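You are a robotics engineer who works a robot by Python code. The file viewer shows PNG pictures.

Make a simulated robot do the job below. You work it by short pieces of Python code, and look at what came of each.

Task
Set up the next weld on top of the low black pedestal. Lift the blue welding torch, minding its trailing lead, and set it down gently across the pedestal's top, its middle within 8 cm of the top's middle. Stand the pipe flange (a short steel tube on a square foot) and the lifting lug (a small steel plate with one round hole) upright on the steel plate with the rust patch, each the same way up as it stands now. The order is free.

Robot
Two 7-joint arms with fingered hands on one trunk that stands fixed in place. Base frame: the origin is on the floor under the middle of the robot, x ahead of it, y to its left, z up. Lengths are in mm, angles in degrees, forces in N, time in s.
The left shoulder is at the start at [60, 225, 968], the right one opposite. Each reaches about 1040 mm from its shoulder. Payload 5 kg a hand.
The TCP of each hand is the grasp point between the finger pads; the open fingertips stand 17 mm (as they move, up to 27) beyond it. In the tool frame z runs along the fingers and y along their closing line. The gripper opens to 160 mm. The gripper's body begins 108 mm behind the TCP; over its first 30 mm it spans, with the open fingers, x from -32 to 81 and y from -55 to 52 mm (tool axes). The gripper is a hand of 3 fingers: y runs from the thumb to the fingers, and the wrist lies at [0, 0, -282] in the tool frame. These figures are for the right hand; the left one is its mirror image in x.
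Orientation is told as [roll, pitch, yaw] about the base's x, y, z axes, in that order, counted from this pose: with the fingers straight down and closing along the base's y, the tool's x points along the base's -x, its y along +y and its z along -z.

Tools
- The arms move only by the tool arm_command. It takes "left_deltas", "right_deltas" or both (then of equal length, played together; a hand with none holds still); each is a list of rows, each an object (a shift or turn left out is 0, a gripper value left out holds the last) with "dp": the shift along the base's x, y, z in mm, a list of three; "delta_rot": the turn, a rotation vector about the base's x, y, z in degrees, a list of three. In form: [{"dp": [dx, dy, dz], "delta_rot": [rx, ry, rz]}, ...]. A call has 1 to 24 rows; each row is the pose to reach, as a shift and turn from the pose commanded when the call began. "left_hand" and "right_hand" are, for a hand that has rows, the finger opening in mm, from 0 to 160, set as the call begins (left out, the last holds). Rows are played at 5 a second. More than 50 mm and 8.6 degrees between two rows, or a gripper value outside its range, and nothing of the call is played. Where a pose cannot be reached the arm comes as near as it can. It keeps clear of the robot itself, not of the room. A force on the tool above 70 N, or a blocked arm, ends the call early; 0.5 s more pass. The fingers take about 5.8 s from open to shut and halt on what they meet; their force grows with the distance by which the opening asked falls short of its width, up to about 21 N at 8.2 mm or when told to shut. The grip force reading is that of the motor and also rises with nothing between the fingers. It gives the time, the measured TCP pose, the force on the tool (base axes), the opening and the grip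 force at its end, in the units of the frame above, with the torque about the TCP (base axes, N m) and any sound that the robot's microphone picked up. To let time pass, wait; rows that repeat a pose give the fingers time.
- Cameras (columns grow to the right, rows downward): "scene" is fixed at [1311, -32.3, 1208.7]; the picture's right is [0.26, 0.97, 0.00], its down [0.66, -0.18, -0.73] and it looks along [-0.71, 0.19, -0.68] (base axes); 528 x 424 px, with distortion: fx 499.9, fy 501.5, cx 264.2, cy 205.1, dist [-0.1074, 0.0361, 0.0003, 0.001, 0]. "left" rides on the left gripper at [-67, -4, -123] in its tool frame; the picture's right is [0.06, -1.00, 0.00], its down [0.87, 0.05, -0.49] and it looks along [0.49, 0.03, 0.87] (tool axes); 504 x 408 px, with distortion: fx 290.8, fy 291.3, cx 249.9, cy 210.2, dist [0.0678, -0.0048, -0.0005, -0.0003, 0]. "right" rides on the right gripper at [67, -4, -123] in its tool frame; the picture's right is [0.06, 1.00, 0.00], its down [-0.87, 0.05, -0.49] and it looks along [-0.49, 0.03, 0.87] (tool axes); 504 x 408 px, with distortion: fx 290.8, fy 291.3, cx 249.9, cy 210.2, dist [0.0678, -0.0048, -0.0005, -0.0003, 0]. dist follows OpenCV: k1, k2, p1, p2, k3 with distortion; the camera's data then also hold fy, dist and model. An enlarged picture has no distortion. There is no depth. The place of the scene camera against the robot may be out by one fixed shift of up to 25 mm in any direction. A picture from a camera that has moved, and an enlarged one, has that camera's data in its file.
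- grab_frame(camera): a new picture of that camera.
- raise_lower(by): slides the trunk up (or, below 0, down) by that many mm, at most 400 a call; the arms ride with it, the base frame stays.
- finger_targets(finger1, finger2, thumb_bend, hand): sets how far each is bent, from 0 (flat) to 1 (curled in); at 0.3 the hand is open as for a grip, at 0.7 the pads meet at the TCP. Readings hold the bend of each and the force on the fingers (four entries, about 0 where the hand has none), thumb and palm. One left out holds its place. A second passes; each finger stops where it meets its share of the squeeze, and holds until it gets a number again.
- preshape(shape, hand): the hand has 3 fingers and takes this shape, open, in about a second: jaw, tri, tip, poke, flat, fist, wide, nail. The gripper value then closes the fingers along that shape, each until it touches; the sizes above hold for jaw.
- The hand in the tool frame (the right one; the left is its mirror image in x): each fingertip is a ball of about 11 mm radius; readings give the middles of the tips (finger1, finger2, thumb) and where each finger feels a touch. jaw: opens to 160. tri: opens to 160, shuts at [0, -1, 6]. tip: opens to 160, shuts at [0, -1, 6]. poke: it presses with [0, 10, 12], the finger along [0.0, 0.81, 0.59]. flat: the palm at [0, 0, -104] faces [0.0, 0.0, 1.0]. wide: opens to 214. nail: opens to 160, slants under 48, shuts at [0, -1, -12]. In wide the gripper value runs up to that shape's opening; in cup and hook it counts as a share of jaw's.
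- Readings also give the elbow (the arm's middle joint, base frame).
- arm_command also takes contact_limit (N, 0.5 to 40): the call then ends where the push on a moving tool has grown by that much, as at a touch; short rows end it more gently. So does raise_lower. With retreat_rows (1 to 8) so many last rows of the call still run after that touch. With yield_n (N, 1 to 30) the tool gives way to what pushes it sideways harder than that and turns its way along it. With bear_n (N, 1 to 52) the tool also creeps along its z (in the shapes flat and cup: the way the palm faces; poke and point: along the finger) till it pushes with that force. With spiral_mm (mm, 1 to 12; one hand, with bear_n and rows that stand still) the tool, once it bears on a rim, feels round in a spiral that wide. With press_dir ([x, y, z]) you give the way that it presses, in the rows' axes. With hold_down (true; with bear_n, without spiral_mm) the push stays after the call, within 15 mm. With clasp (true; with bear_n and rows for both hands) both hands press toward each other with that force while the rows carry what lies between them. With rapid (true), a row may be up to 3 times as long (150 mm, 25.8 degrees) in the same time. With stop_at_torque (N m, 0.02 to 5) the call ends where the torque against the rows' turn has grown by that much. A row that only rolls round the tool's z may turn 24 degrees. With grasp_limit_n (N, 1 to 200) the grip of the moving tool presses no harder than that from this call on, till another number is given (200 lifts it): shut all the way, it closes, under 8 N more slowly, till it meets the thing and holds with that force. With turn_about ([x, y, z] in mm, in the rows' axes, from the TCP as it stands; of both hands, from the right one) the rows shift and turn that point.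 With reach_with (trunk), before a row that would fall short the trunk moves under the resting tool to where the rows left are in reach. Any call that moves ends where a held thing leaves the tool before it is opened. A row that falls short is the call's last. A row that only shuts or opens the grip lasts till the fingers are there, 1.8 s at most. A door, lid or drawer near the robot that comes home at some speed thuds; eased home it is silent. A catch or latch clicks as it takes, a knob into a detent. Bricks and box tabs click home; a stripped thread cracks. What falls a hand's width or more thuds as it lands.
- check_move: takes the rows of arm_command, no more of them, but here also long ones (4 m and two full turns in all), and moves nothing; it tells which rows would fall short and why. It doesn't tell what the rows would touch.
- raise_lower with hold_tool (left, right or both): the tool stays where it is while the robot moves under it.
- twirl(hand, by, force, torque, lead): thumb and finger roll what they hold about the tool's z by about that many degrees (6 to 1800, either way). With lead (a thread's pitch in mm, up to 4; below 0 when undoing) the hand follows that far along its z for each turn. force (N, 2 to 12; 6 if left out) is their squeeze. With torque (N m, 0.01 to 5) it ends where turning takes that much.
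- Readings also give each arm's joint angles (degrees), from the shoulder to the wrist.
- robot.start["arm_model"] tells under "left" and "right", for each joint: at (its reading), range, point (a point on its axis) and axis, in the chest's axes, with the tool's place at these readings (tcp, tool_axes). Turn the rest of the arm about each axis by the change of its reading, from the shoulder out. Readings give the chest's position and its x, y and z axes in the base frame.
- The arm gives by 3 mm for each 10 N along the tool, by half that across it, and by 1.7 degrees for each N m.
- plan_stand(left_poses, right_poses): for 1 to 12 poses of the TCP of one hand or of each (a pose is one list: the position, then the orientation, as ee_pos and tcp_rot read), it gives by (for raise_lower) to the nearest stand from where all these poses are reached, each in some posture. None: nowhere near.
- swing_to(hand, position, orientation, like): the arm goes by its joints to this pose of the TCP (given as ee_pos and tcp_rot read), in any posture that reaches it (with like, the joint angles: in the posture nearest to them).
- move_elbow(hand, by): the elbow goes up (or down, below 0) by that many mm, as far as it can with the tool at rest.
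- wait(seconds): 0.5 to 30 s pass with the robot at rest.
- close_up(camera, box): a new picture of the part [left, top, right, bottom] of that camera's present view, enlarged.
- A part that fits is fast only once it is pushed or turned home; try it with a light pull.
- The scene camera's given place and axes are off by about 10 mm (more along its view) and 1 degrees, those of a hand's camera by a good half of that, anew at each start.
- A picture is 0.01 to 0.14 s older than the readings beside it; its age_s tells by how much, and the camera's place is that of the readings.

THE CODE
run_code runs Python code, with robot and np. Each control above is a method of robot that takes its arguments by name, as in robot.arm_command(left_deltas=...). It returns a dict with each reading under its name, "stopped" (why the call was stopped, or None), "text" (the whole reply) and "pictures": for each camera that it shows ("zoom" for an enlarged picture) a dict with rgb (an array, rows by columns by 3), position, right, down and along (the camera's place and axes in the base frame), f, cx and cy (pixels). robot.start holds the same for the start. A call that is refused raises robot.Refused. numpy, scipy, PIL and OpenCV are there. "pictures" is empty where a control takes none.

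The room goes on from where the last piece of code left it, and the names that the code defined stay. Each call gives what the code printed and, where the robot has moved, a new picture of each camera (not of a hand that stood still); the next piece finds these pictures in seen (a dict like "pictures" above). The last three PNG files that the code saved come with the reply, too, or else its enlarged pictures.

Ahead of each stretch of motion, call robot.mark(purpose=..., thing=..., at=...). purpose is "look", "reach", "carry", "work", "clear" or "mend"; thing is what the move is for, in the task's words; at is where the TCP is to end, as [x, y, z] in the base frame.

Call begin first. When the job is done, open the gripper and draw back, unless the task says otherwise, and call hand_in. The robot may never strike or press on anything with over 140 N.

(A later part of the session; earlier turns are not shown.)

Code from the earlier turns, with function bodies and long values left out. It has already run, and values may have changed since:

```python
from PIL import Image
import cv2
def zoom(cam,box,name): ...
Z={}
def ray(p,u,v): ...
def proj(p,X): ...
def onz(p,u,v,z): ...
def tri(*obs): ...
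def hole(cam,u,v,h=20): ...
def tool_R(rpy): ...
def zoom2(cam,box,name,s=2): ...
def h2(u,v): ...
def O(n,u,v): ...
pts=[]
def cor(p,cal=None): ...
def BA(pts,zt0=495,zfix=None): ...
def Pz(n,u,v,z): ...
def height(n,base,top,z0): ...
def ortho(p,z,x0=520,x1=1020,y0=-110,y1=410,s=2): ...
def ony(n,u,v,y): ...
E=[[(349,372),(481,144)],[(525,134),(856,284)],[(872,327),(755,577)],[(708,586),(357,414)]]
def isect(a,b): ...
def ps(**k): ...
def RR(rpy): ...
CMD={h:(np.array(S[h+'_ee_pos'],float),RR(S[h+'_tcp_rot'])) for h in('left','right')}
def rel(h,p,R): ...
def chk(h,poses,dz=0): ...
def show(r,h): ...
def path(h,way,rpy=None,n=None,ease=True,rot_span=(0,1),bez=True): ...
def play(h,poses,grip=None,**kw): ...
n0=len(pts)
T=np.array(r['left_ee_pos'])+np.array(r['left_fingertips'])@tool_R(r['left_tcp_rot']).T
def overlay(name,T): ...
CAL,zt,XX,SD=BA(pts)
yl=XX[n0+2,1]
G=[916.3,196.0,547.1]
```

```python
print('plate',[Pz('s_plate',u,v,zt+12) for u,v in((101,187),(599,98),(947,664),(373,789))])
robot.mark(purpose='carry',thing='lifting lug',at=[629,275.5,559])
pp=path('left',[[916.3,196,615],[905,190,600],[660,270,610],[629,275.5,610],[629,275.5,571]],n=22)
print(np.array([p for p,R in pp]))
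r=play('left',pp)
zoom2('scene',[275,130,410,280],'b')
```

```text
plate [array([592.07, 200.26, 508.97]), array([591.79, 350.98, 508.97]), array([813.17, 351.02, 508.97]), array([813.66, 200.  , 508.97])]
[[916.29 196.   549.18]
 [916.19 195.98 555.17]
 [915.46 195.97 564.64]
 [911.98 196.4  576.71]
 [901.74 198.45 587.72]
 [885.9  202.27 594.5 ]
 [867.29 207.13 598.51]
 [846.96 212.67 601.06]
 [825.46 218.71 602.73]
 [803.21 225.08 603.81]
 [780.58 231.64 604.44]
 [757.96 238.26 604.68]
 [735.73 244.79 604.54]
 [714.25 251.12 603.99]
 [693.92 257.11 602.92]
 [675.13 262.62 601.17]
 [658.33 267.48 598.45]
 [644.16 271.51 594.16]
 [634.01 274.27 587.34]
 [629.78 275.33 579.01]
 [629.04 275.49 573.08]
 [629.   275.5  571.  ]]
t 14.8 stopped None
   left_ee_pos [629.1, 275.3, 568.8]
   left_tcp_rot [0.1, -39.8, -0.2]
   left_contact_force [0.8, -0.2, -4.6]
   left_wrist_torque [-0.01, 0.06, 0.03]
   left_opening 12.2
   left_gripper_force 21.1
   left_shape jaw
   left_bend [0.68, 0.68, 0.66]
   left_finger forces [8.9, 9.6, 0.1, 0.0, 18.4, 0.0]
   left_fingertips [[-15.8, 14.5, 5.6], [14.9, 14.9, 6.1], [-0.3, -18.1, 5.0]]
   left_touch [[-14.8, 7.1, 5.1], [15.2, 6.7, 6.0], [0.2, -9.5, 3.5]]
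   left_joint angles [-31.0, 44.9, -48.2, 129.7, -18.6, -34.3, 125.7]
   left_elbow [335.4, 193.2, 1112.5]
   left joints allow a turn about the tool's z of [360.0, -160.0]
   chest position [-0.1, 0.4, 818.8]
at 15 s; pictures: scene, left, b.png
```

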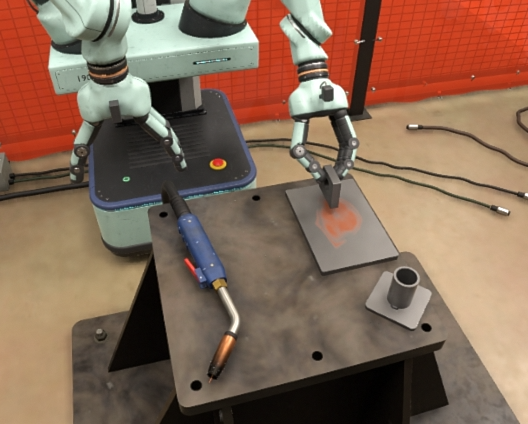

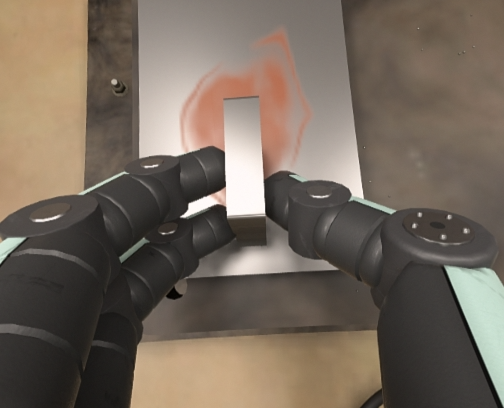

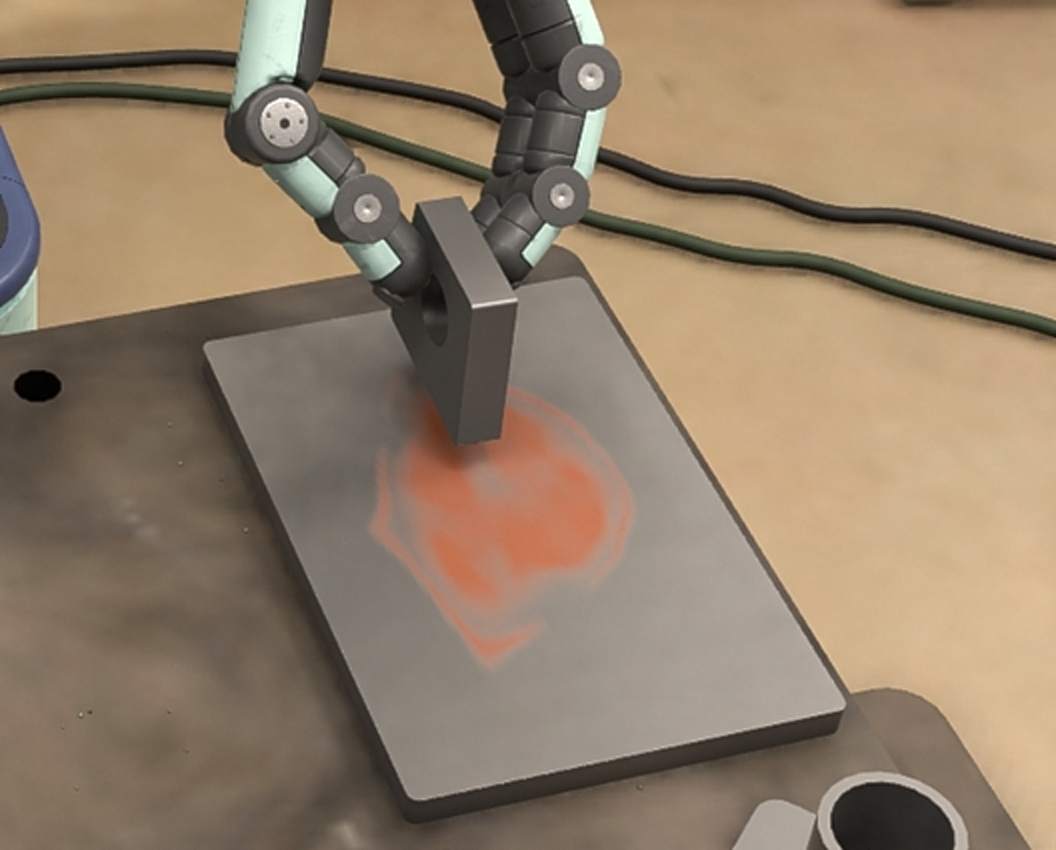

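```python
R0=CMD['left'][1]
r=play('left',[(np.array([629,275.5,z]),R0) for z in (567,563.5,561.5,560,559,558,557.3)],contact_limit=5)
```

```text
t 16.4 stopped None
   left_ee_pos [628.5, 274.5, 557.8]
   left_tcp_rot [0.0, -40.0, -0.1]
   left_contact_force [-0.3, 1.3, -1.5]
   left_wrist_torque [0.02, 0.02, -0.02]
   left_opening 12.1
   left_gripper_force 20.8
   left_shape jaw
   left_bend [0.68, 0.68, 0.66]
   left_finger forces [9.5, 9.7, 0.1, 0.0, 19.0, 0.0]
   left_fingertips [[-15.8, 14.5, 5.6], [14.9, 14.9, 6.1], [-0.3, -18.1, 5.0]]
   left_touch [[-13.9, 6.5, 5.9], [14.9, 7.8, 5.8], [0.6, -9.4, 4.0]]
   left_joint angles [-29.8, 46.8, -47.4, 129.8, -16.4, -37.1, 125.6]
   left_elbow [347.5, 190.6, 1101.1]
   left joints allow a turn about the tool's z of [360.0, -160.0]
   chest position [-0.1, 0.3, 818.8]
at 16 s; pictures: scene, left
```

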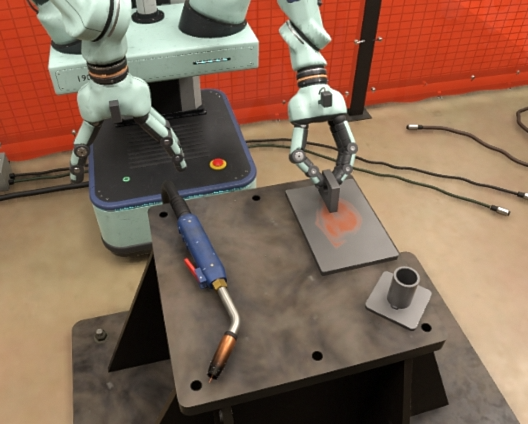

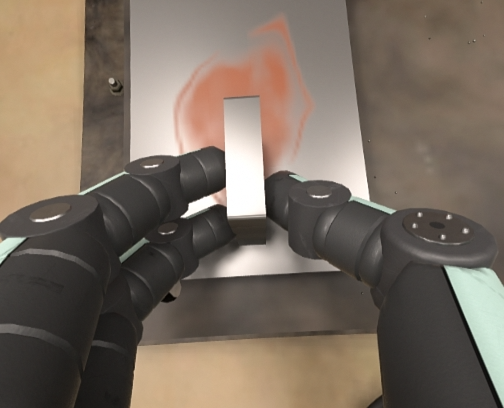

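```python
L=[[Pz('s_obj',*q,zt+7)[:2] for q in e] for e in E]
Cn=np.array([isect(L[i],L[(i+1)%4]) for i in range(4)]); FC=Cn.mean(0); print(FC,[np.degrees(np.arctan2(*(l[1]-l[0])[::-1])) for l in L])
for h in (65,68,71): print(h,Pz('s_obj',672,173,zt+h))
robot.mark(purpose='clear',thing='lifting lug',at=[629,275.5,620])
r=play('left',[CMD['left']],grip=42)
Fr=[0,-40,0]
zax=tool_R(Fr)[:,2]
GF=np.r_[FC,544.5]-5.7*zax+[0,0.8,0]
PRE=GF-65*zax
print(GF,PRE)
if r['left_opening']>36:
    robot.mark(purpose='reach',thing='pipe flange',at=GF.tolist())
    pp=path('left',[[620,275.5,650],[680,275.5,640],PRE-60*zax,PRE],Fr,n=16)
    print(np.array([p for p,R in pp]))
    r=play('left',pp,grip=74)
    zoom2('left',[130,70,380,280],'l_f2')
    zoom2('scene',[275,150,450,345],'b')
```

```text
[898.6  309.63] [np.float64(132.44615062019633), np.float64(42.435074648892915), np.float64(-47.59550301326226), np.float64(-137.55730770304982)]
65 [896.83 311.18 561.97]
68 [898.81 309.47 564.97]
71 [900.78 307.76 567.97]
t 18.0 stopped None
   left_ee_pos [629.1, 273.4, 556.9]
   left_tcp_rot [0.0, -40.0, 0.0]
   left_contact_force [0.3, 0.6, -0.1]
   left_mean force [-0.19, 0.06, 0.4]
   left_wrist_torque [-0.04, 0.01, -0.01]
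   left_opening 41.5
   left_gripper_force 0.1
   left_shape jaw
   left_bend [0.6, 0.6, 0.59]
   left_finger forces [0.0, 0.0, 0.1, 0.0, 0.0, 0.0]
   left_fingertips [[-15.2, 30.9, 7.1], [14.9, 30.8, 7.0], [0.0, -33.5, 5.7]]
   left_joint angles [-29.6, 47.0, -47.3, 129.7, -16.2, -37.3, 125.6]
   left_elbow [342.8, 190.8, 1099.7]
   left joints allow a turn about the tool's z of [360.0, -160.0]
   chest position [-0.2, 0.3, 818.8]
[894.93 310.43 548.87] [853.15 310.43 598.66]
[[628.72 275.5  560.52]
 [628.25 275.51 569.65]
 [628.84 275.57 583.84]
 [633.35 275.96 601.63]
 [646.36 277.37 618.79]
 [667.74 280.25 629.75]
 [692.92 284.18 634.83]
 [719.35 288.68 636.22]
 [745.77 293.43 635.15]
 [771.19 298.11 632.19]
 [794.7  302.39 627.63]
 [815.34 305.97 621.63]
 [832.13 308.53 614.51]
 [844.14 309.94 607.08]
 [850.99 310.39 601.06]
 [853.15 310.43 598.66]]
t 21.7 stopped None
   left_ee_pos [854.0, 310.6, 598.1]
   left_tcp_rot [0.1, -39.9, 0.0]
   left_contact_force [0.2, -0.4, -0.4]
   left_wrist_torque [0.01, 0.02, -0.01]
   left_opening 72.9
   left_gripper_force 0.1
   left_shape jaw
   left_bend [0.52, 0.51, 0.52]
   left_finger forces [0.0, 0.1, 0.0, 0.0, 0.0, 0.1]
   left_fingertips [[-14.4, 47.0, 6.8], [15.3, 47.9, 7.0], [-0.7, -48.4, 4.8]]
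   left_joint angles [2.5, 49.5, -8.3, 82.8, -46.5, 8.9, 116.9]
   left_elbow [390.8, 320.1, 1028.1]
   left joints allow a turn about the tool's z of [310.0, -160.0]
   chest position [-0.2, 0.4, 818.4]
at 22 s; pictures: scene, left, l_f2.png, b.png
```

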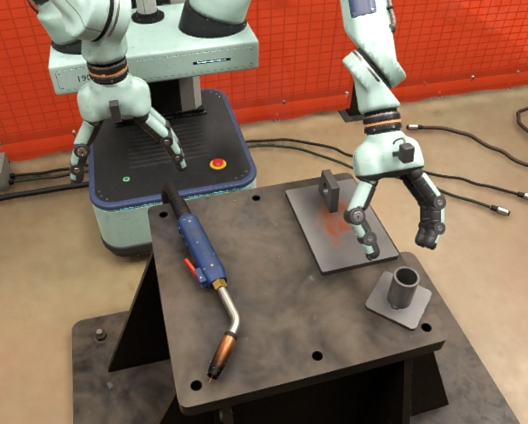

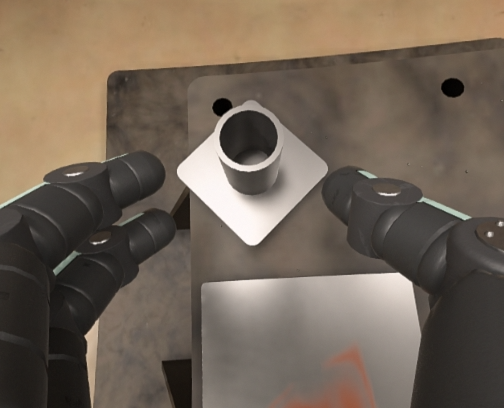

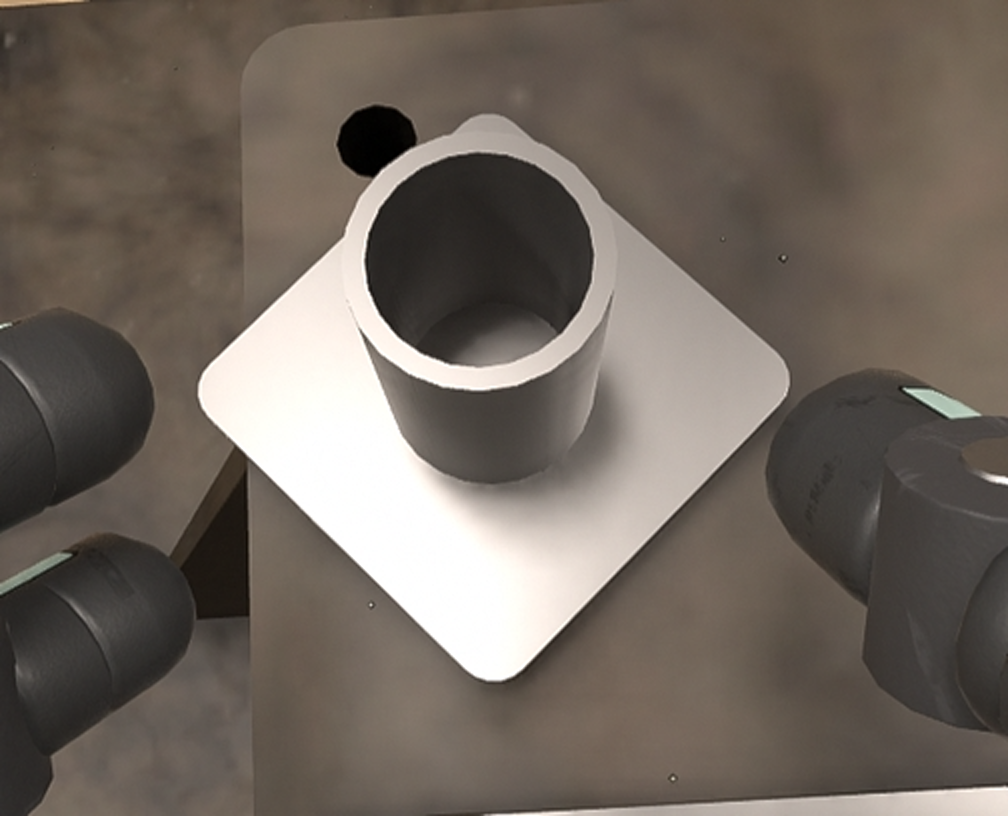

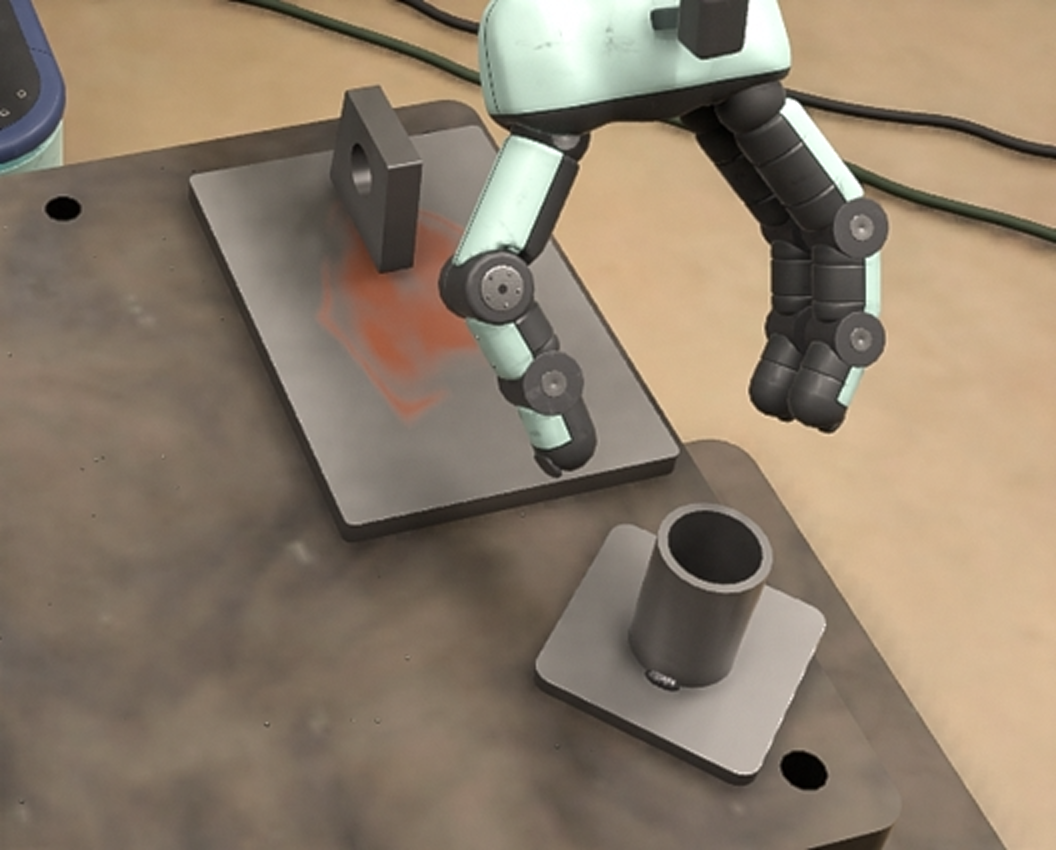

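```python
c=Pz('l_f2',480,260,zt+68); print(c,'lug front',Pz('b',381,272,zt+12),Pz('b',413,267,zt+12))
assert np.linalg.norm(c[:2]-FC)<4
GF=np.r_[(c[:2]+FC)/2,544.5]-6*zax+[0,0.6,0.5]
robot.mark(purpose='reach',thing='pipe flange',at=GF.tolist())
r=play('left',path('left',[GF],n=7),grip=62)
if not r['stopped']:
    r=play('left',[CMD['left']],grip=0)
zoom2('scene',[335,230,470,345],'b')
```

```text
[897.7  306.7  564.97] lug front [677.7  266.71 508.97] [678.37 282.17 508.97]
t 23.4 stopped None
   left_ee_pos [896.3, 307.9, 549.5]
   left_tcp_rot [0.1, -39.9, 0.0]
   left_contact_force [0.4, 0.2, 0.1]
   left_wrist_torque [-0.01, 0.0, -0.03]
   left_opening 62.8
   left_gripper_force 0.1
   left_shape jaw
   left_bend [0.54, 0.55, 0.54]
   left_finger forces [0.0, 0.0, 0.0, 0.1, 0.1, 0.0]
   left_fingertips [[-15.2, 42.2, 7.1], [15.6, 41.1, 5.2], [0.1, -42.6, 3.9]]
   left_joint angles [6.9, 58.9, -2.6, 70.5, -49.8, 12.9, 114.9]
   left_elbow [417.8, 326.6, 966.4]
   left joints allow a turn about the tool's z of [300.0, -160.0]
   chest position [-0.8, 1.1, 817.1]
t 26.0 stopped None
   left_ee_pos [895.9, 307.8, 549.3]
   left_tcp_rot [0.1, -39.9, 0.0]
   left_contact_force [2.3, -0.7, 0.2]
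   left_mean force [0.6, 0.06, 0.18]
   left_wrist_torque [0.05, 0.01, -0.02]
   left_opening 33.3
   left_gripper_force 20.7
   left_shape jaw
   left_bend [0.63, 0.63, 0.61]
   left_finger forces [9.7, 9.2, 0.0, 0.0, 19.3, 0.1]
   left_fingertips [[-15.1, 24.7, 5.6], [15.1, 24.9, 5.7], [-0.1, -30.3, 4.0]]
   left_touch [[-13.1, 18.1, 3.8], [12.7, 16.3, 7.7], [-0.5, -20.9, 4.6]]
   left_joint angles [6.8, 58.9, -2.8, 70.7, -49.8, 12.8, 115.0]
   left_elbow [417.8, 326.6, 966.4]
   left joints allow a turn about the tool's z of [300.0, -160.0]
   chest position [-0.8, 1.0, 817.0]
at 26 s; pictures: scene, left, b.png
```

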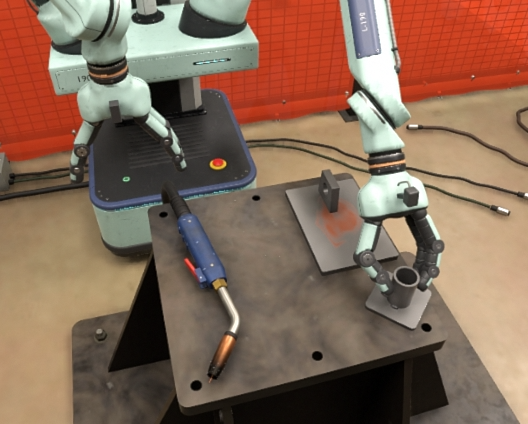

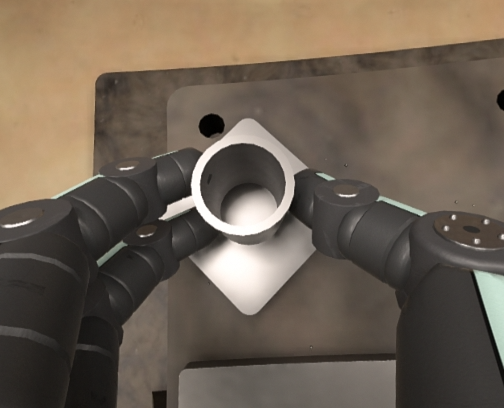

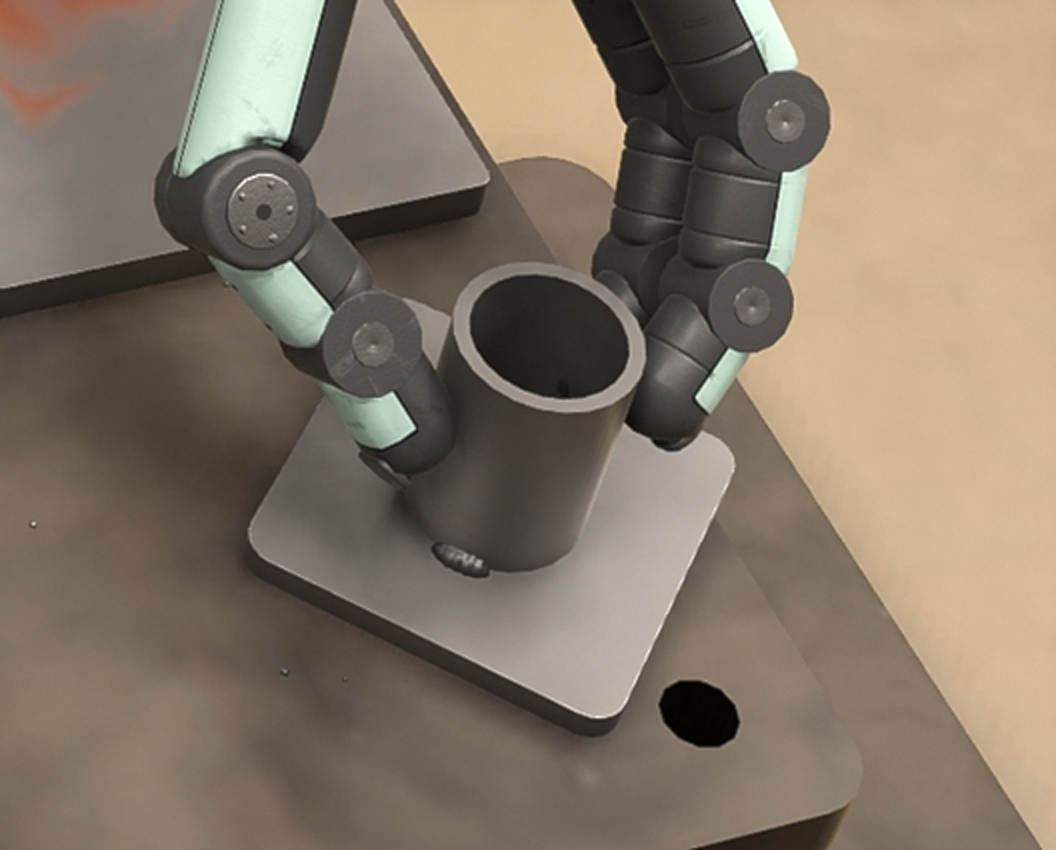

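```python
g=CMD['left'][0]
robot.mark(purpose='carry',thing='pipe flange',at=[746.8,277.5,561])
pp=path('left',[[g[0],g[1],615],[g[0]-5,g[1],600],[760,280,603],[746.8,277.5,605],[746.8,277.5,575]],[0,-40,-42.4],n=17,rot_span=(0.12,0.88))
print(robot.check_move(left_deltas=[rel('left',p,R) for p,R in pp])['text'])
print(np.array([p for p,R in pp]))
r=play('left',pp)
zoom2('scene',[275,150,430,290],'b')
```

```text
every row is in reach
left fingertips at the last pose, as now bent (base frame): [[775.0, 285.0, 580.0], [758.0, 301.0, 561.0], [729.0, 253.0, 572.0]]
[[894.29 308.76 551.59]
 [894.25 308.76 557.26]
 [893.91 308.71 566.09]
 [892.25 308.42 577.48]
 [885.85 307.17 589.37]
 [872.71 304.47 596.74]
 [856.74 301.11 599.99]
 [839.78 297.49 601.34]
 [822.53 293.79 601.71]
 [805.52 290.12 601.41]
 [789.26 286.61 600.5 ]
 [774.25 283.37 598.83]
 [761.16 280.55 595.85]
 [751.37 278.45 590.34]
 [747.41 277.62 582.62]
 [746.83 277.51 577.  ]
 [746.8  277.5  575.  ]]
t 29.9 stopped None
   left_ee_pos [747.7, 277.4, 575.2]
   left_tcp_rot [-0.2, -39.7, -42.4]
   left_contact_force [-0.5, -1.0, -7.6]
   left_wrist_torque [0.01, 0.0, -0.02]
   left_opening 32.9
   left_gripper_force 20.9
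   left_shape jaw
   left_bend [0.63, 0.63, 0.61]
   left_finger forces [9.3, 8.9, 0.1, 0.0, 18.6, 0.0]
   left_fingertips [[-15.1, 24.7, 5.6], [15.1, 24.9, 5.7], [-0.1, -30.3, 4.0]]
   left_touch [[-12.6, 18.8, 4.5], [12.8, 16.6, 8.0], [0.0, -20.8, 5.9]]
   left_joint angles [46.2, 53.3, 45.4, 91.9, -49.6, 28.9, 47.9]
   left_elbow [313.5, 512.8, 946.3]
   left joints allow a turn about the tool's z of [230.0, -220.0]
   chest position [1.4, 0.7, 817.6]
at 30 s; pictures: scene, left, b.png
```

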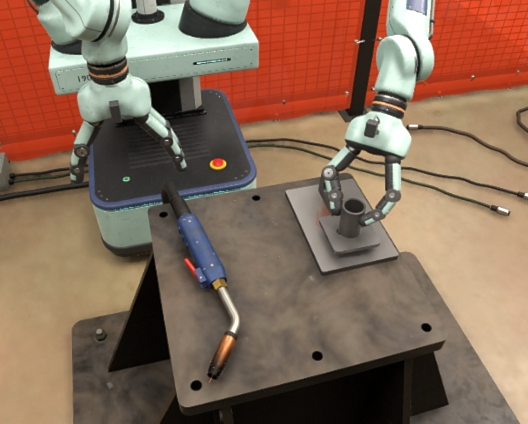

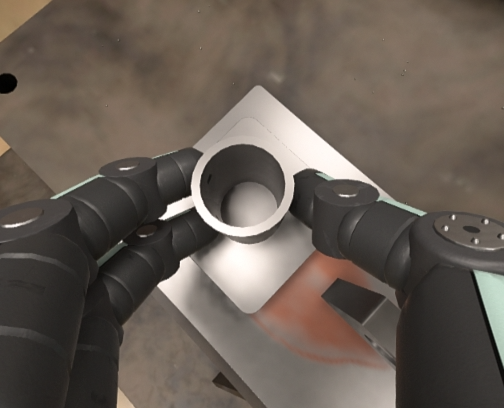

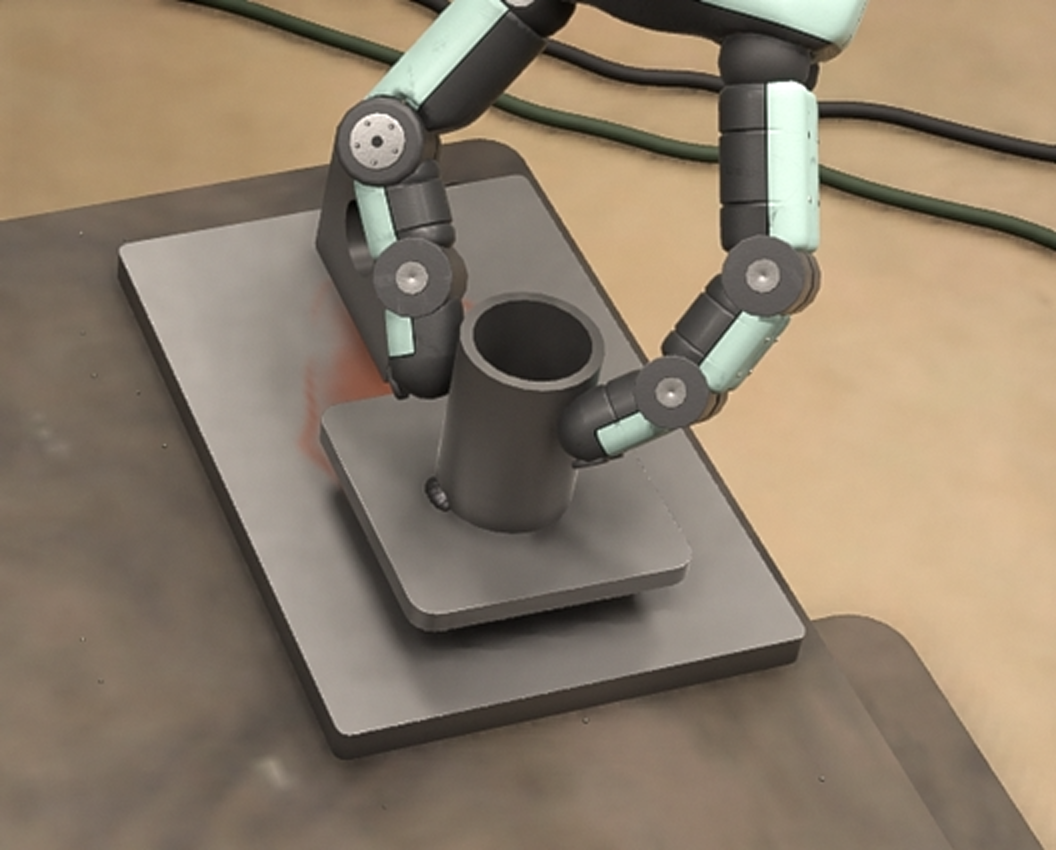

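```python
R0=CMD['left'][1]
r=play('left',[(np.array([746.8,277.5,z]),R0) for z in (571,567,564,562,560.5,559.3,558.3)],contact_limit=7.5)
```

```text
t 31.4 stopped None
   left_ee_pos [746.8, 276.7, 560.3]
   left_tcp_rot [0.1, -39.8, -42.6]
   left_contact_force [-1.2, -0.3, -1.8]
   left_wrist_torque [0.05, 0.03, -0.01]
   left_opening 33.2
   left_gripper_force 21.0
   left_shape jaw
   left_bend [0.63, 0.63, 0.61]
   left_finger forces [9.4, 9.4, 0.0, 0.1, 19.7, 0.0]
   left_fingertips [[-15.1, 24.7, 5.6], [15.1, 24.9, 5.7], [-0.1, -30.3, 4.0]]
   left_touch [[-12.6, 17.8, 4.4], [12.7, 15.8, 7.8], [1.0, -20.7, 4.3]]
   left_joint angles [46.0, 54.3, 44.4, 91.9, -49.7, 27.4, 48.2]
   left_elbow [318.8, 510.6, 940.1]
   left joints allow a turn about the tool's z of [230.0, -220.0]
   chest position [1.1, 0.6, 817.7]
at 31 s; pictures: scene, left
```

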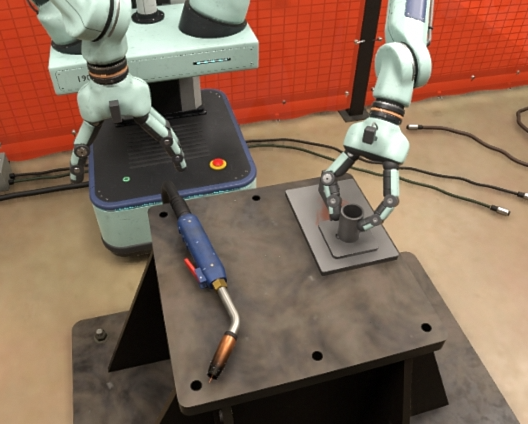

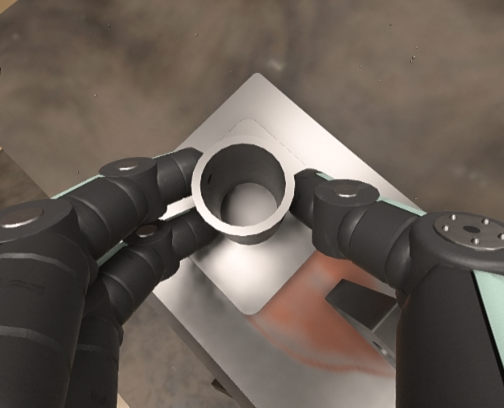

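```python
robot.mark(purpose='clear',thing='pipe flange',at=[670,420,700])
r=play('left',[CMD['left']],grip=62)
assert r['left_opening']>55
pp=path('left',[[735,288,640],[715,320,680],[670,420,700]],n=11)
r=play('left',pp)
GT=np.array([700.5,2.2,518.0]); TR=[0,-4,10]
robot.mark(purpose='reach',thing='blue welding torch',at=GT.tolist())
pp=path('right',[[690,-3,636],GT+[-3,-0.5,50]],TR,n=15)
r=play('right',pp,grip=70)
zoom2('right',[110,60,400,400],'r_t3')
zoom2('scene',[130,150,420,400],'b')
```

```text
t 33.6 stopped None
   left_ee_pos [746.5, 276.9, 560.3]
   left_tcp_rot [0.0, -39.9, -42.5]
   left_contact_force [-0.2, 0.0, -0.8]
   left_mean force [-0.24, 0.38, -1.08]
   left_wrist_torque [-0.03, 0.02, 0.0]
   left_opening 62.0
   left_gripper_force 0.1
   left_shape jaw
   left_bend [0.55, 0.55, 0.54]
   left_finger forces [0.1, 0.0, 0.0, 0.0, 0.0, 0.0]
   left_fingertips [[-15.2, 41.3, 7.1], [14.3, 41.6, 5.9], [-0.7, -43.4, 5.2]]
   left_joint angles [46.1, 54.4, 44.5, 91.9, -49.6, 27.4, 48.0]
   left_elbow [315.6, 510.0, 938.1]
   left joints allow a turn about the tool's z of [230.0, -220.0]
   chest position [1.0, 0.6, 817.6]
t 36.3 stopped None
   left_ee_pos [671.3, 419.8, 699.3]
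   left_tcp_rot [0.0, -39.9, -42.5]
   left_contact_force [-0.2, -0.6, 0.2]
   left_wrist_torque [0.01, 0.03, 0.01]
   left_opening 61.4
   left_gripper_force 0.1
   left_shape jaw
   left_bend [0.55, 0.55, 0.54]
   left_finger forces [0.1, 0.0, 0.0, 0.0, 0.0, 0.1]
   left_fingertips [[-15.2, 41.3, 7.1], [14.3, 41.6, 5.9], [-0.4, -43.5, 5.3]]
   left_joint angles [68.7, 41.3, 62.4, 92.0, -39.9, 49.5, 24.0]
   left_elbow [191.6, 557.8, 1005.0]
   left joints allow a turn about the tool's z of [210.0, -270.0]
   chest position [0.0, -0.0, 817.9]
t 39.7 stopped None
   right_ee_pos [696.6, 2.1, 567.0]
   right_tcp_rot [-0.2, -4.0, 9.8]
   right_contact_force [0.6, -0.4, -0.5]
   right_wrist_torque [0.01, 0.0, 0.01]
   right_opening 70.0
   right_gripper_force 0.0
   right_shape jaw
   right_bend [0.53, 0.53, 0.52]
   right_finger forces [0.0, 0.1, 0.0, 0.0, 0.1, 0.0]
   right_fingertips [[15.4, 45.3, 6.1], [-15.0, 45.3, 6.0], [-0.5, -47.5, 4.5]]
   right_joint angles [-11.8, 61.5, 14.4, 71.9, -57.9, 67.2, -74.9]
   right_elbow [421.0, -200.6, 996.7]
   right joints allow a turn about the tool's z of [330.0, -100.0]
   chest position [0.0, -0.0, 817.9]
at 40 s; pictures: scene, right, left, r_t3.png, b.png
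```

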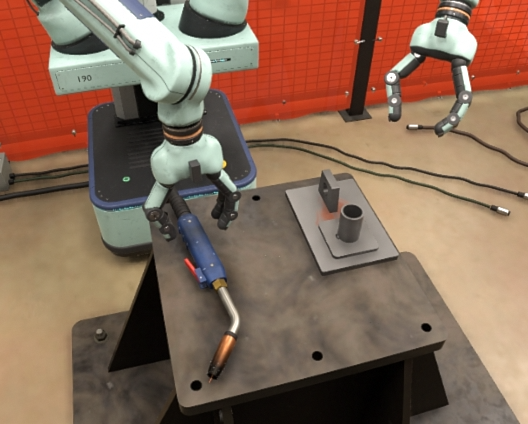

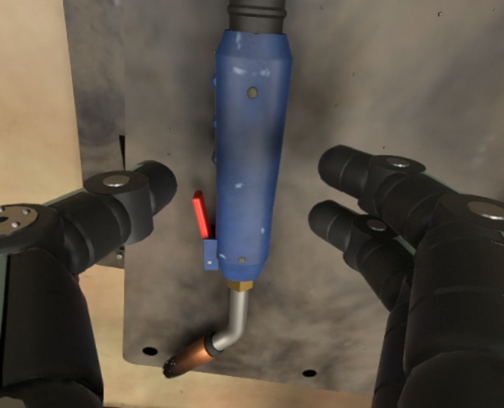

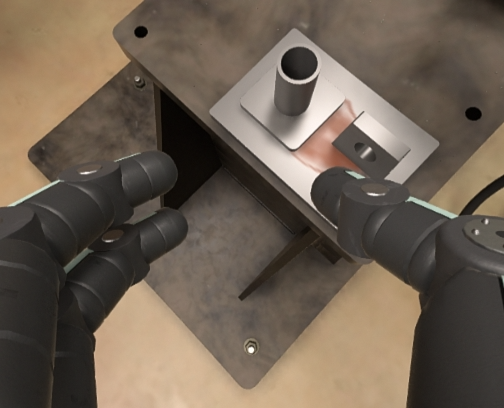

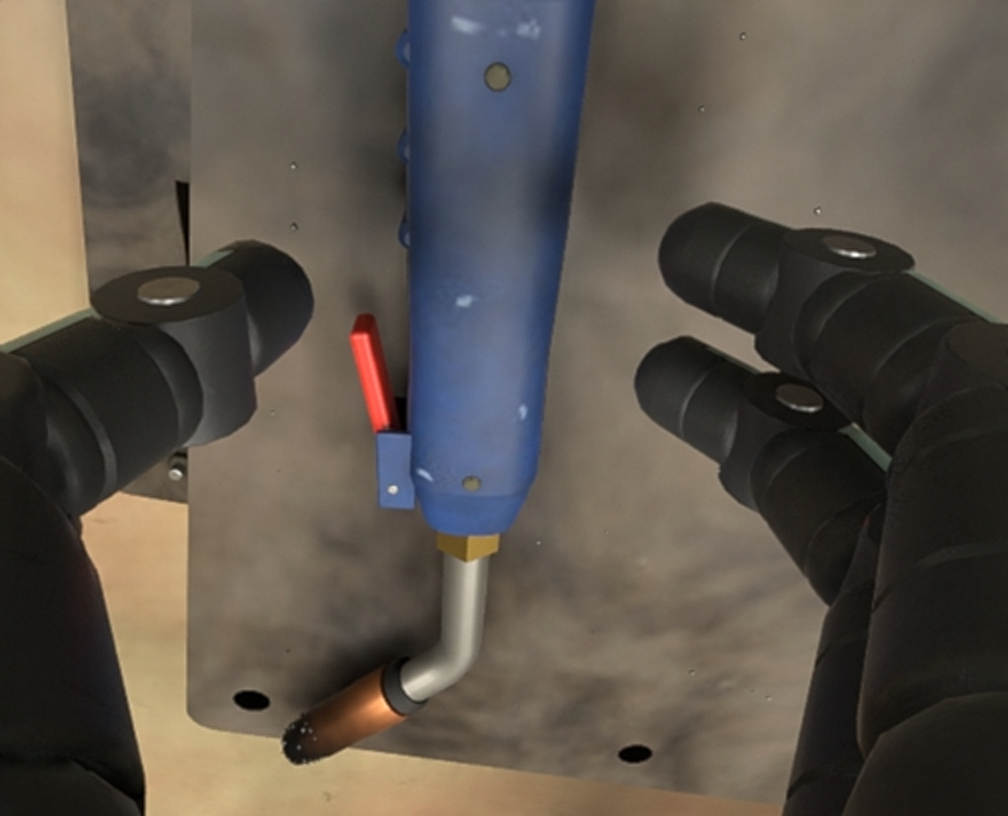

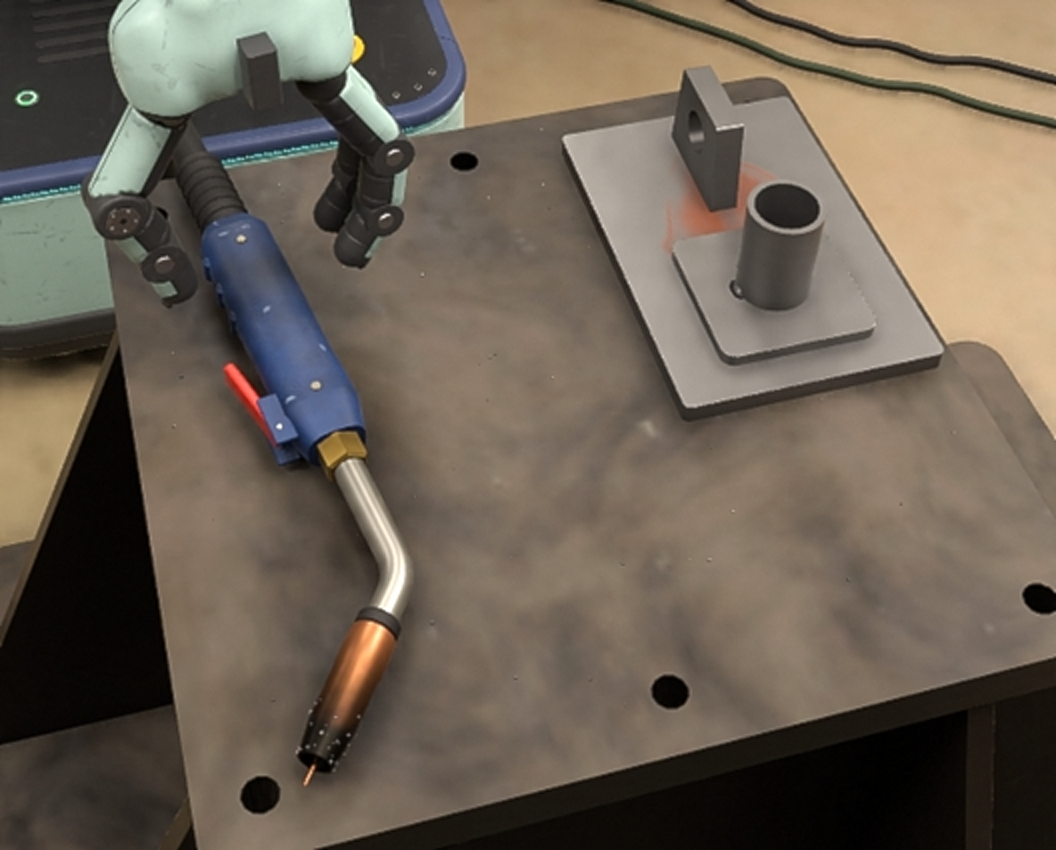

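```python
def T3(*obs): return tri(*[(cor(p),u,v) for p,u,v in obs])
print(T3(O('r_t3',497,77),O('s_handle',422,291)),T3(O('r_t3',472,484),O('s_handle',580,600)))
print('trigger',T3(O('r_t3',362,320),O('s_handle',397,558)))
print('nozzle',T3(O('r_t3',297,745),O('b',317,757)),T3(O('r_t3',402,687),O('b',379,624)))
print('edges',Pz('r_t3',410,250,514.5),Pz('r_t3',565,258,514.5))
```

```text
(array([653.82,  -7.06, 532.42]), [0.7, 0.7]) (array([768.12,  13.26, 532.89]), [0.5, 0.5])
trigger (array([729.51, -27.49, 516.67]), [1.0, 1.0])
nozzle (array([958.66, -25.32, 516.11]), [0.9, 0.9]) (array([901.92,  14.24, 516.56]), [1.7, 1.7])
edges [705.96 -19.11 514.5 ] [698.17  22.25 514.5 ]
at 40 s; pictures: none, as the robot has not moved
```

```python
GT=np.array([700.8,1.8,519.0])
robot.mark(purpose='reach',thing='blue welding torch',at=GT.tolist())
r=play('right',path('right',[GT],n=7),grip=60)
if not r['stopped'] and abs(r['right_contact_force'][2])<4:
    r=play('right',[CMD['right']],grip=0)
zoom2('scene',[135,170,275,310],'b')
```

```text
t 41.6 stopped None
   right_ee_pos [700.4, 1.5, 520.8]
   right_tcp_rot [0.0, -3.9, 9.7]
   right_contact_force [0.3, -0.8, 2.3]
   right_wrist_torque [0.13, 0.1, 0.03]
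   right_opening 59.4
   right_gripper_force 0.0
   right_shape jaw
   right_bend [0.55, 0.55, 0.55]
   right_finger forces [2.7, 0.0, 0.0, 0.0, 0.0, 0.0]
   right_fingertips [[15.1, 40.6, 6.9], [-15.4, 40.8, 6.9], [0.3, -41.9, 4.9]]
   right_touch [[21.4, 40.9, 18.9], None, None]
   right_joint angles [-10.8, 65.6, 13.5, 71.2, -58.1, 62.9, -72.9]
   right_elbow [434.0, -194.7, 967.1]
   right joints allow a turn about the tool's z of [320.0, -100.0]
   chest position [-0.1, -0.0, 817.9]
t 43.4 stopped None
   right_ee_pos [700.3, 1.6, 519.6]
   right_tcp_rot [0.0, -4.0, 9.8]
   right_contact_force [0.5, -0.1, 0.7]
   right_mean force [-0.11, 0.39, 1.55]
   right_wrist_torque [0.14, 0.0, 0.09]
   right_opening 39.0
   right_gripper_force 21.0
   right_shape jaw
   right_bend [0.61, 0.61, 0.6]
   right_finger forces [10.2, 9.8, 0.0, 0.0, 18.6, 0.0]
   right_fingertips [[14.8, 29.4, 5.7], [-14.5, 29.0, 5.6], [0.6, -30.1, 4.6]]
   right_touch [[15.0, 22.2, 8.4], [-14.3, 21.3, 6.1], [1.9, -22.3, 4.2]]
   right_joint angles [-10.8, 65.7, 13.5, 71.1, -58.1, 62.9, -73.1]
   right_elbow [434.0, -194.7, 967.1]
   right joints allow a turn about the tool's z of [320.0, -100.0]
   chest position [0.0, -0.0, 817.9]
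at 43 s; pictures: scene, right, b.png
```

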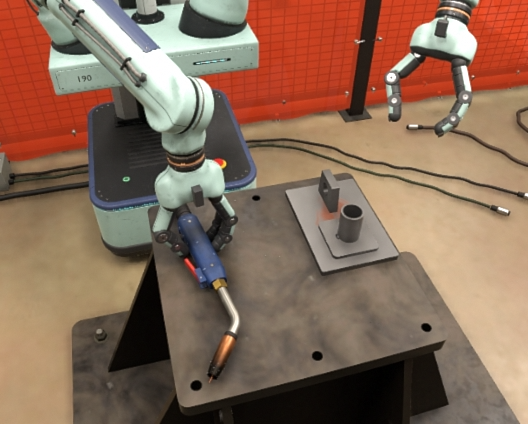

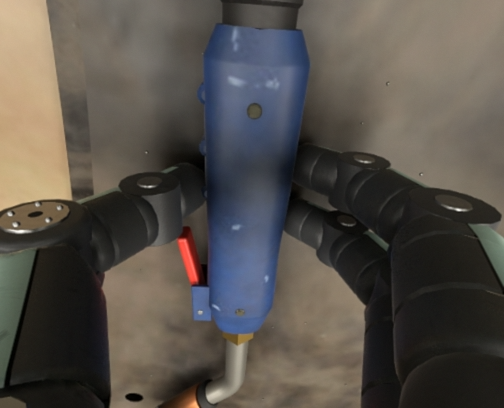

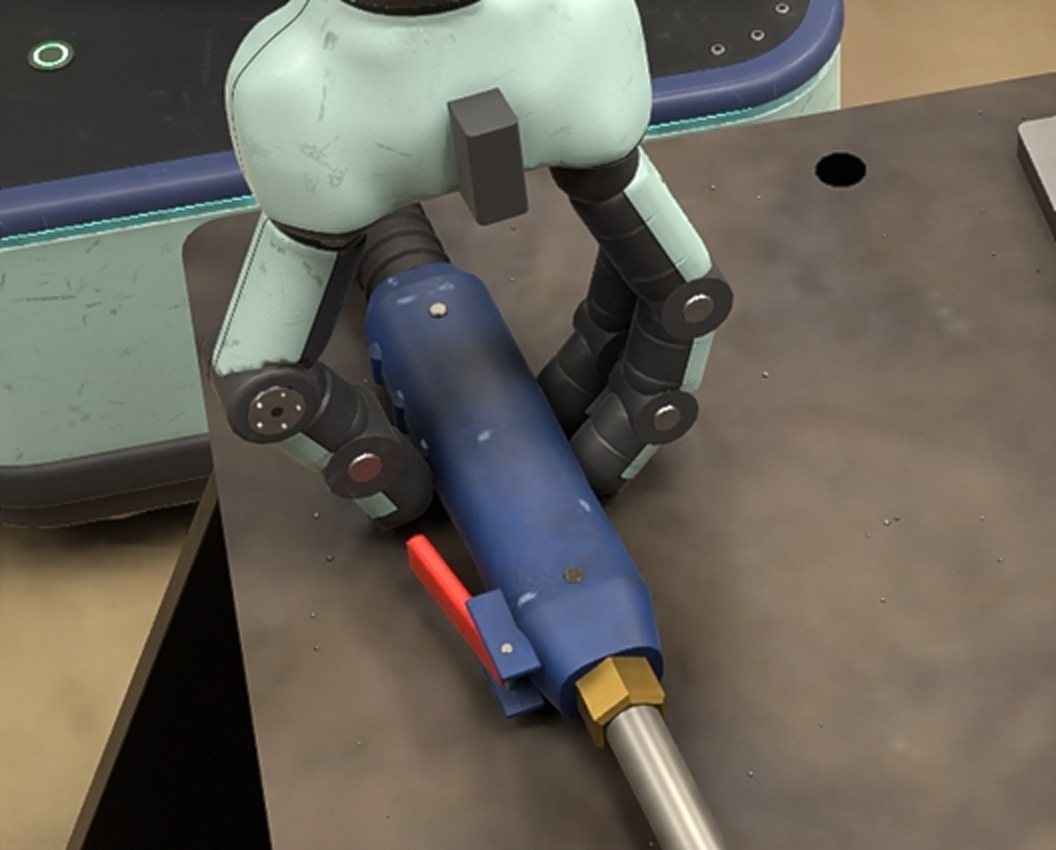

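```python
robot.mark(purpose='carry',thing='blue welding torch',at=[701,122,520])
r=play('right',path('right',[GT+[0,0,50],GT+[0,12,70]],n=10))
zoom2('scene',[130,130,330,400],'b')
```

```text
t 46.0 stopped None
   right_ee_pos [700.8, 14.5, 588.9]
   right_tcp_rot [-0.2, -4.2, 9.8]
   right_contact_force [-0.4, 0.3, -9.8]
   right_wrist_torque [0.08, -0.11, 0.04]
   right_opening 37.6
   right_gripper_force 21.3
   right_shape jaw
   right_bend [0.6, 0.62, 0.61]
   right_finger forces [8.0, 9.2, 0.1, 0.0, 16.0, 0.1]
   right_fingertips [[15.3, 29.4, 6.1], [-15.0, 27.8, 6.5], [0.3, -30.4, 3.7]]
   right_touch [[15.8, 22.6, 5.7], [-15.1, 20.4, 6.2], [2.5, -21.6, 5.2]]
   right_joint angles [-13.7, 61.1, 13.9, 69.4, -57.0, 70.1, -76.7]
   right_elbow [415.2, -190.3, 999.0]
   right joints allow a turn about the tool's z of [340.0, -100.0]
   chest position [0.3, -0.0, 817.8]
at 46 s; pictures: scene, right, b.png
```

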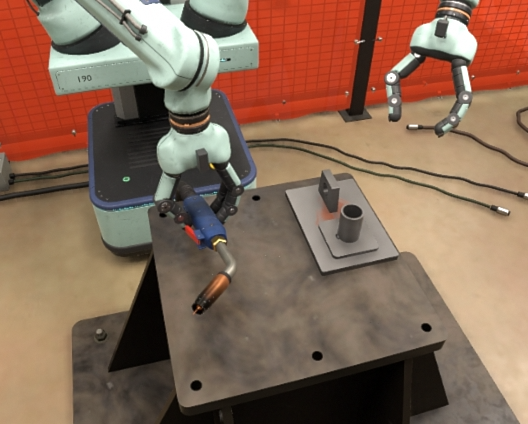

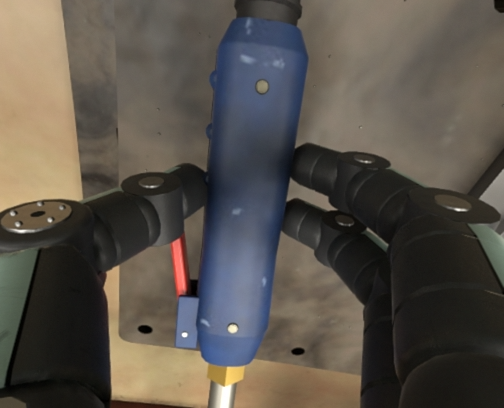

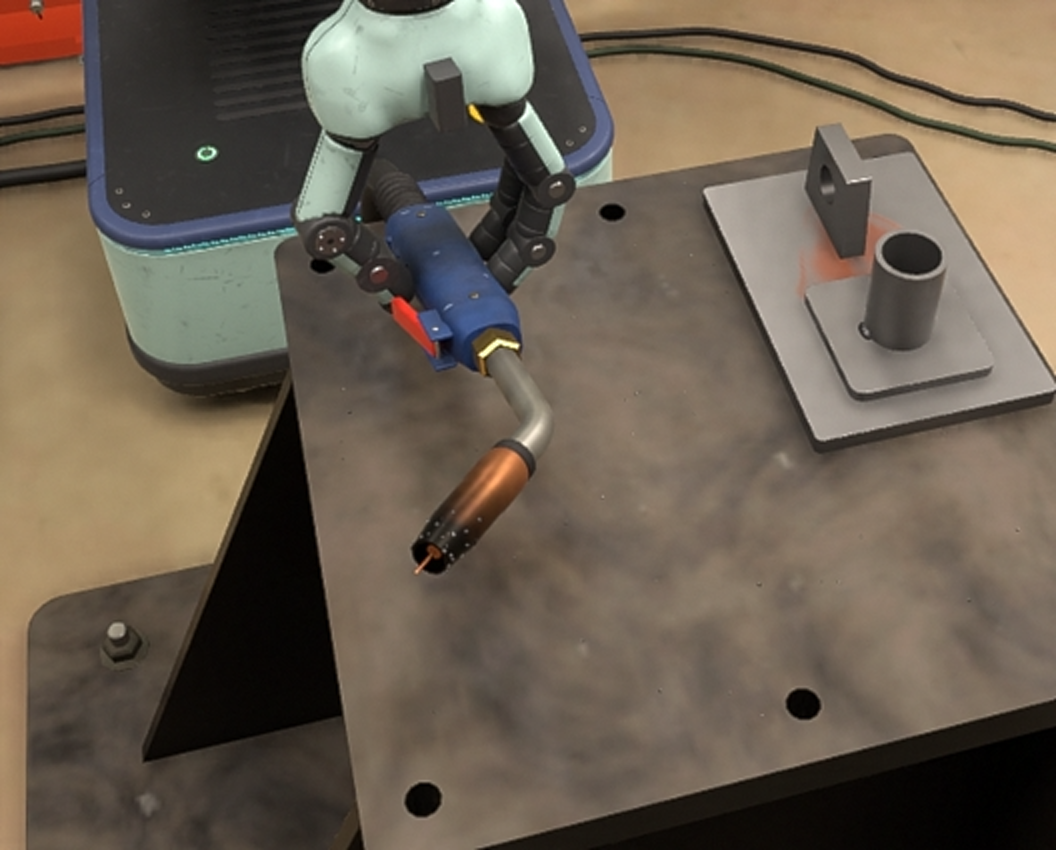

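```python
Z['b_l']=Z['b']
P2=dict(seen); P2['right']['cam']='right'
a=T3((P2['right'],262,87),O('b_l',421,214)); b=T3((P2['right'],233,328),O('b_l',474,296))
print(a,b); d=b[0]-a[0]; print(np.linalg.norm(d),np.degrees(np.arctan2(d[2],np.hypot(*d[:2]))),np.degrees(np.arctan2(d[1],d[0])))
p=robot.grab_frame(camera='left')['pictures']['left']
Image.fromarray(cv2.resize(p['rgb'],None,fx=2,fy=2,interpolation=cv2.INTER_CUBIC)).save('a.png')
zoom2('scene',[140,160,250,260],'c')
```

```text
(array([648.18,   7.76, 581.72]), [0.2, 0.2]) (array([758.22,  20.2 , 620.03]), [0.1, 0.1])
117.1851259121206 19.07805767443564 6.4512979857493065
at 46 s; pictures: a.png, c.png
```

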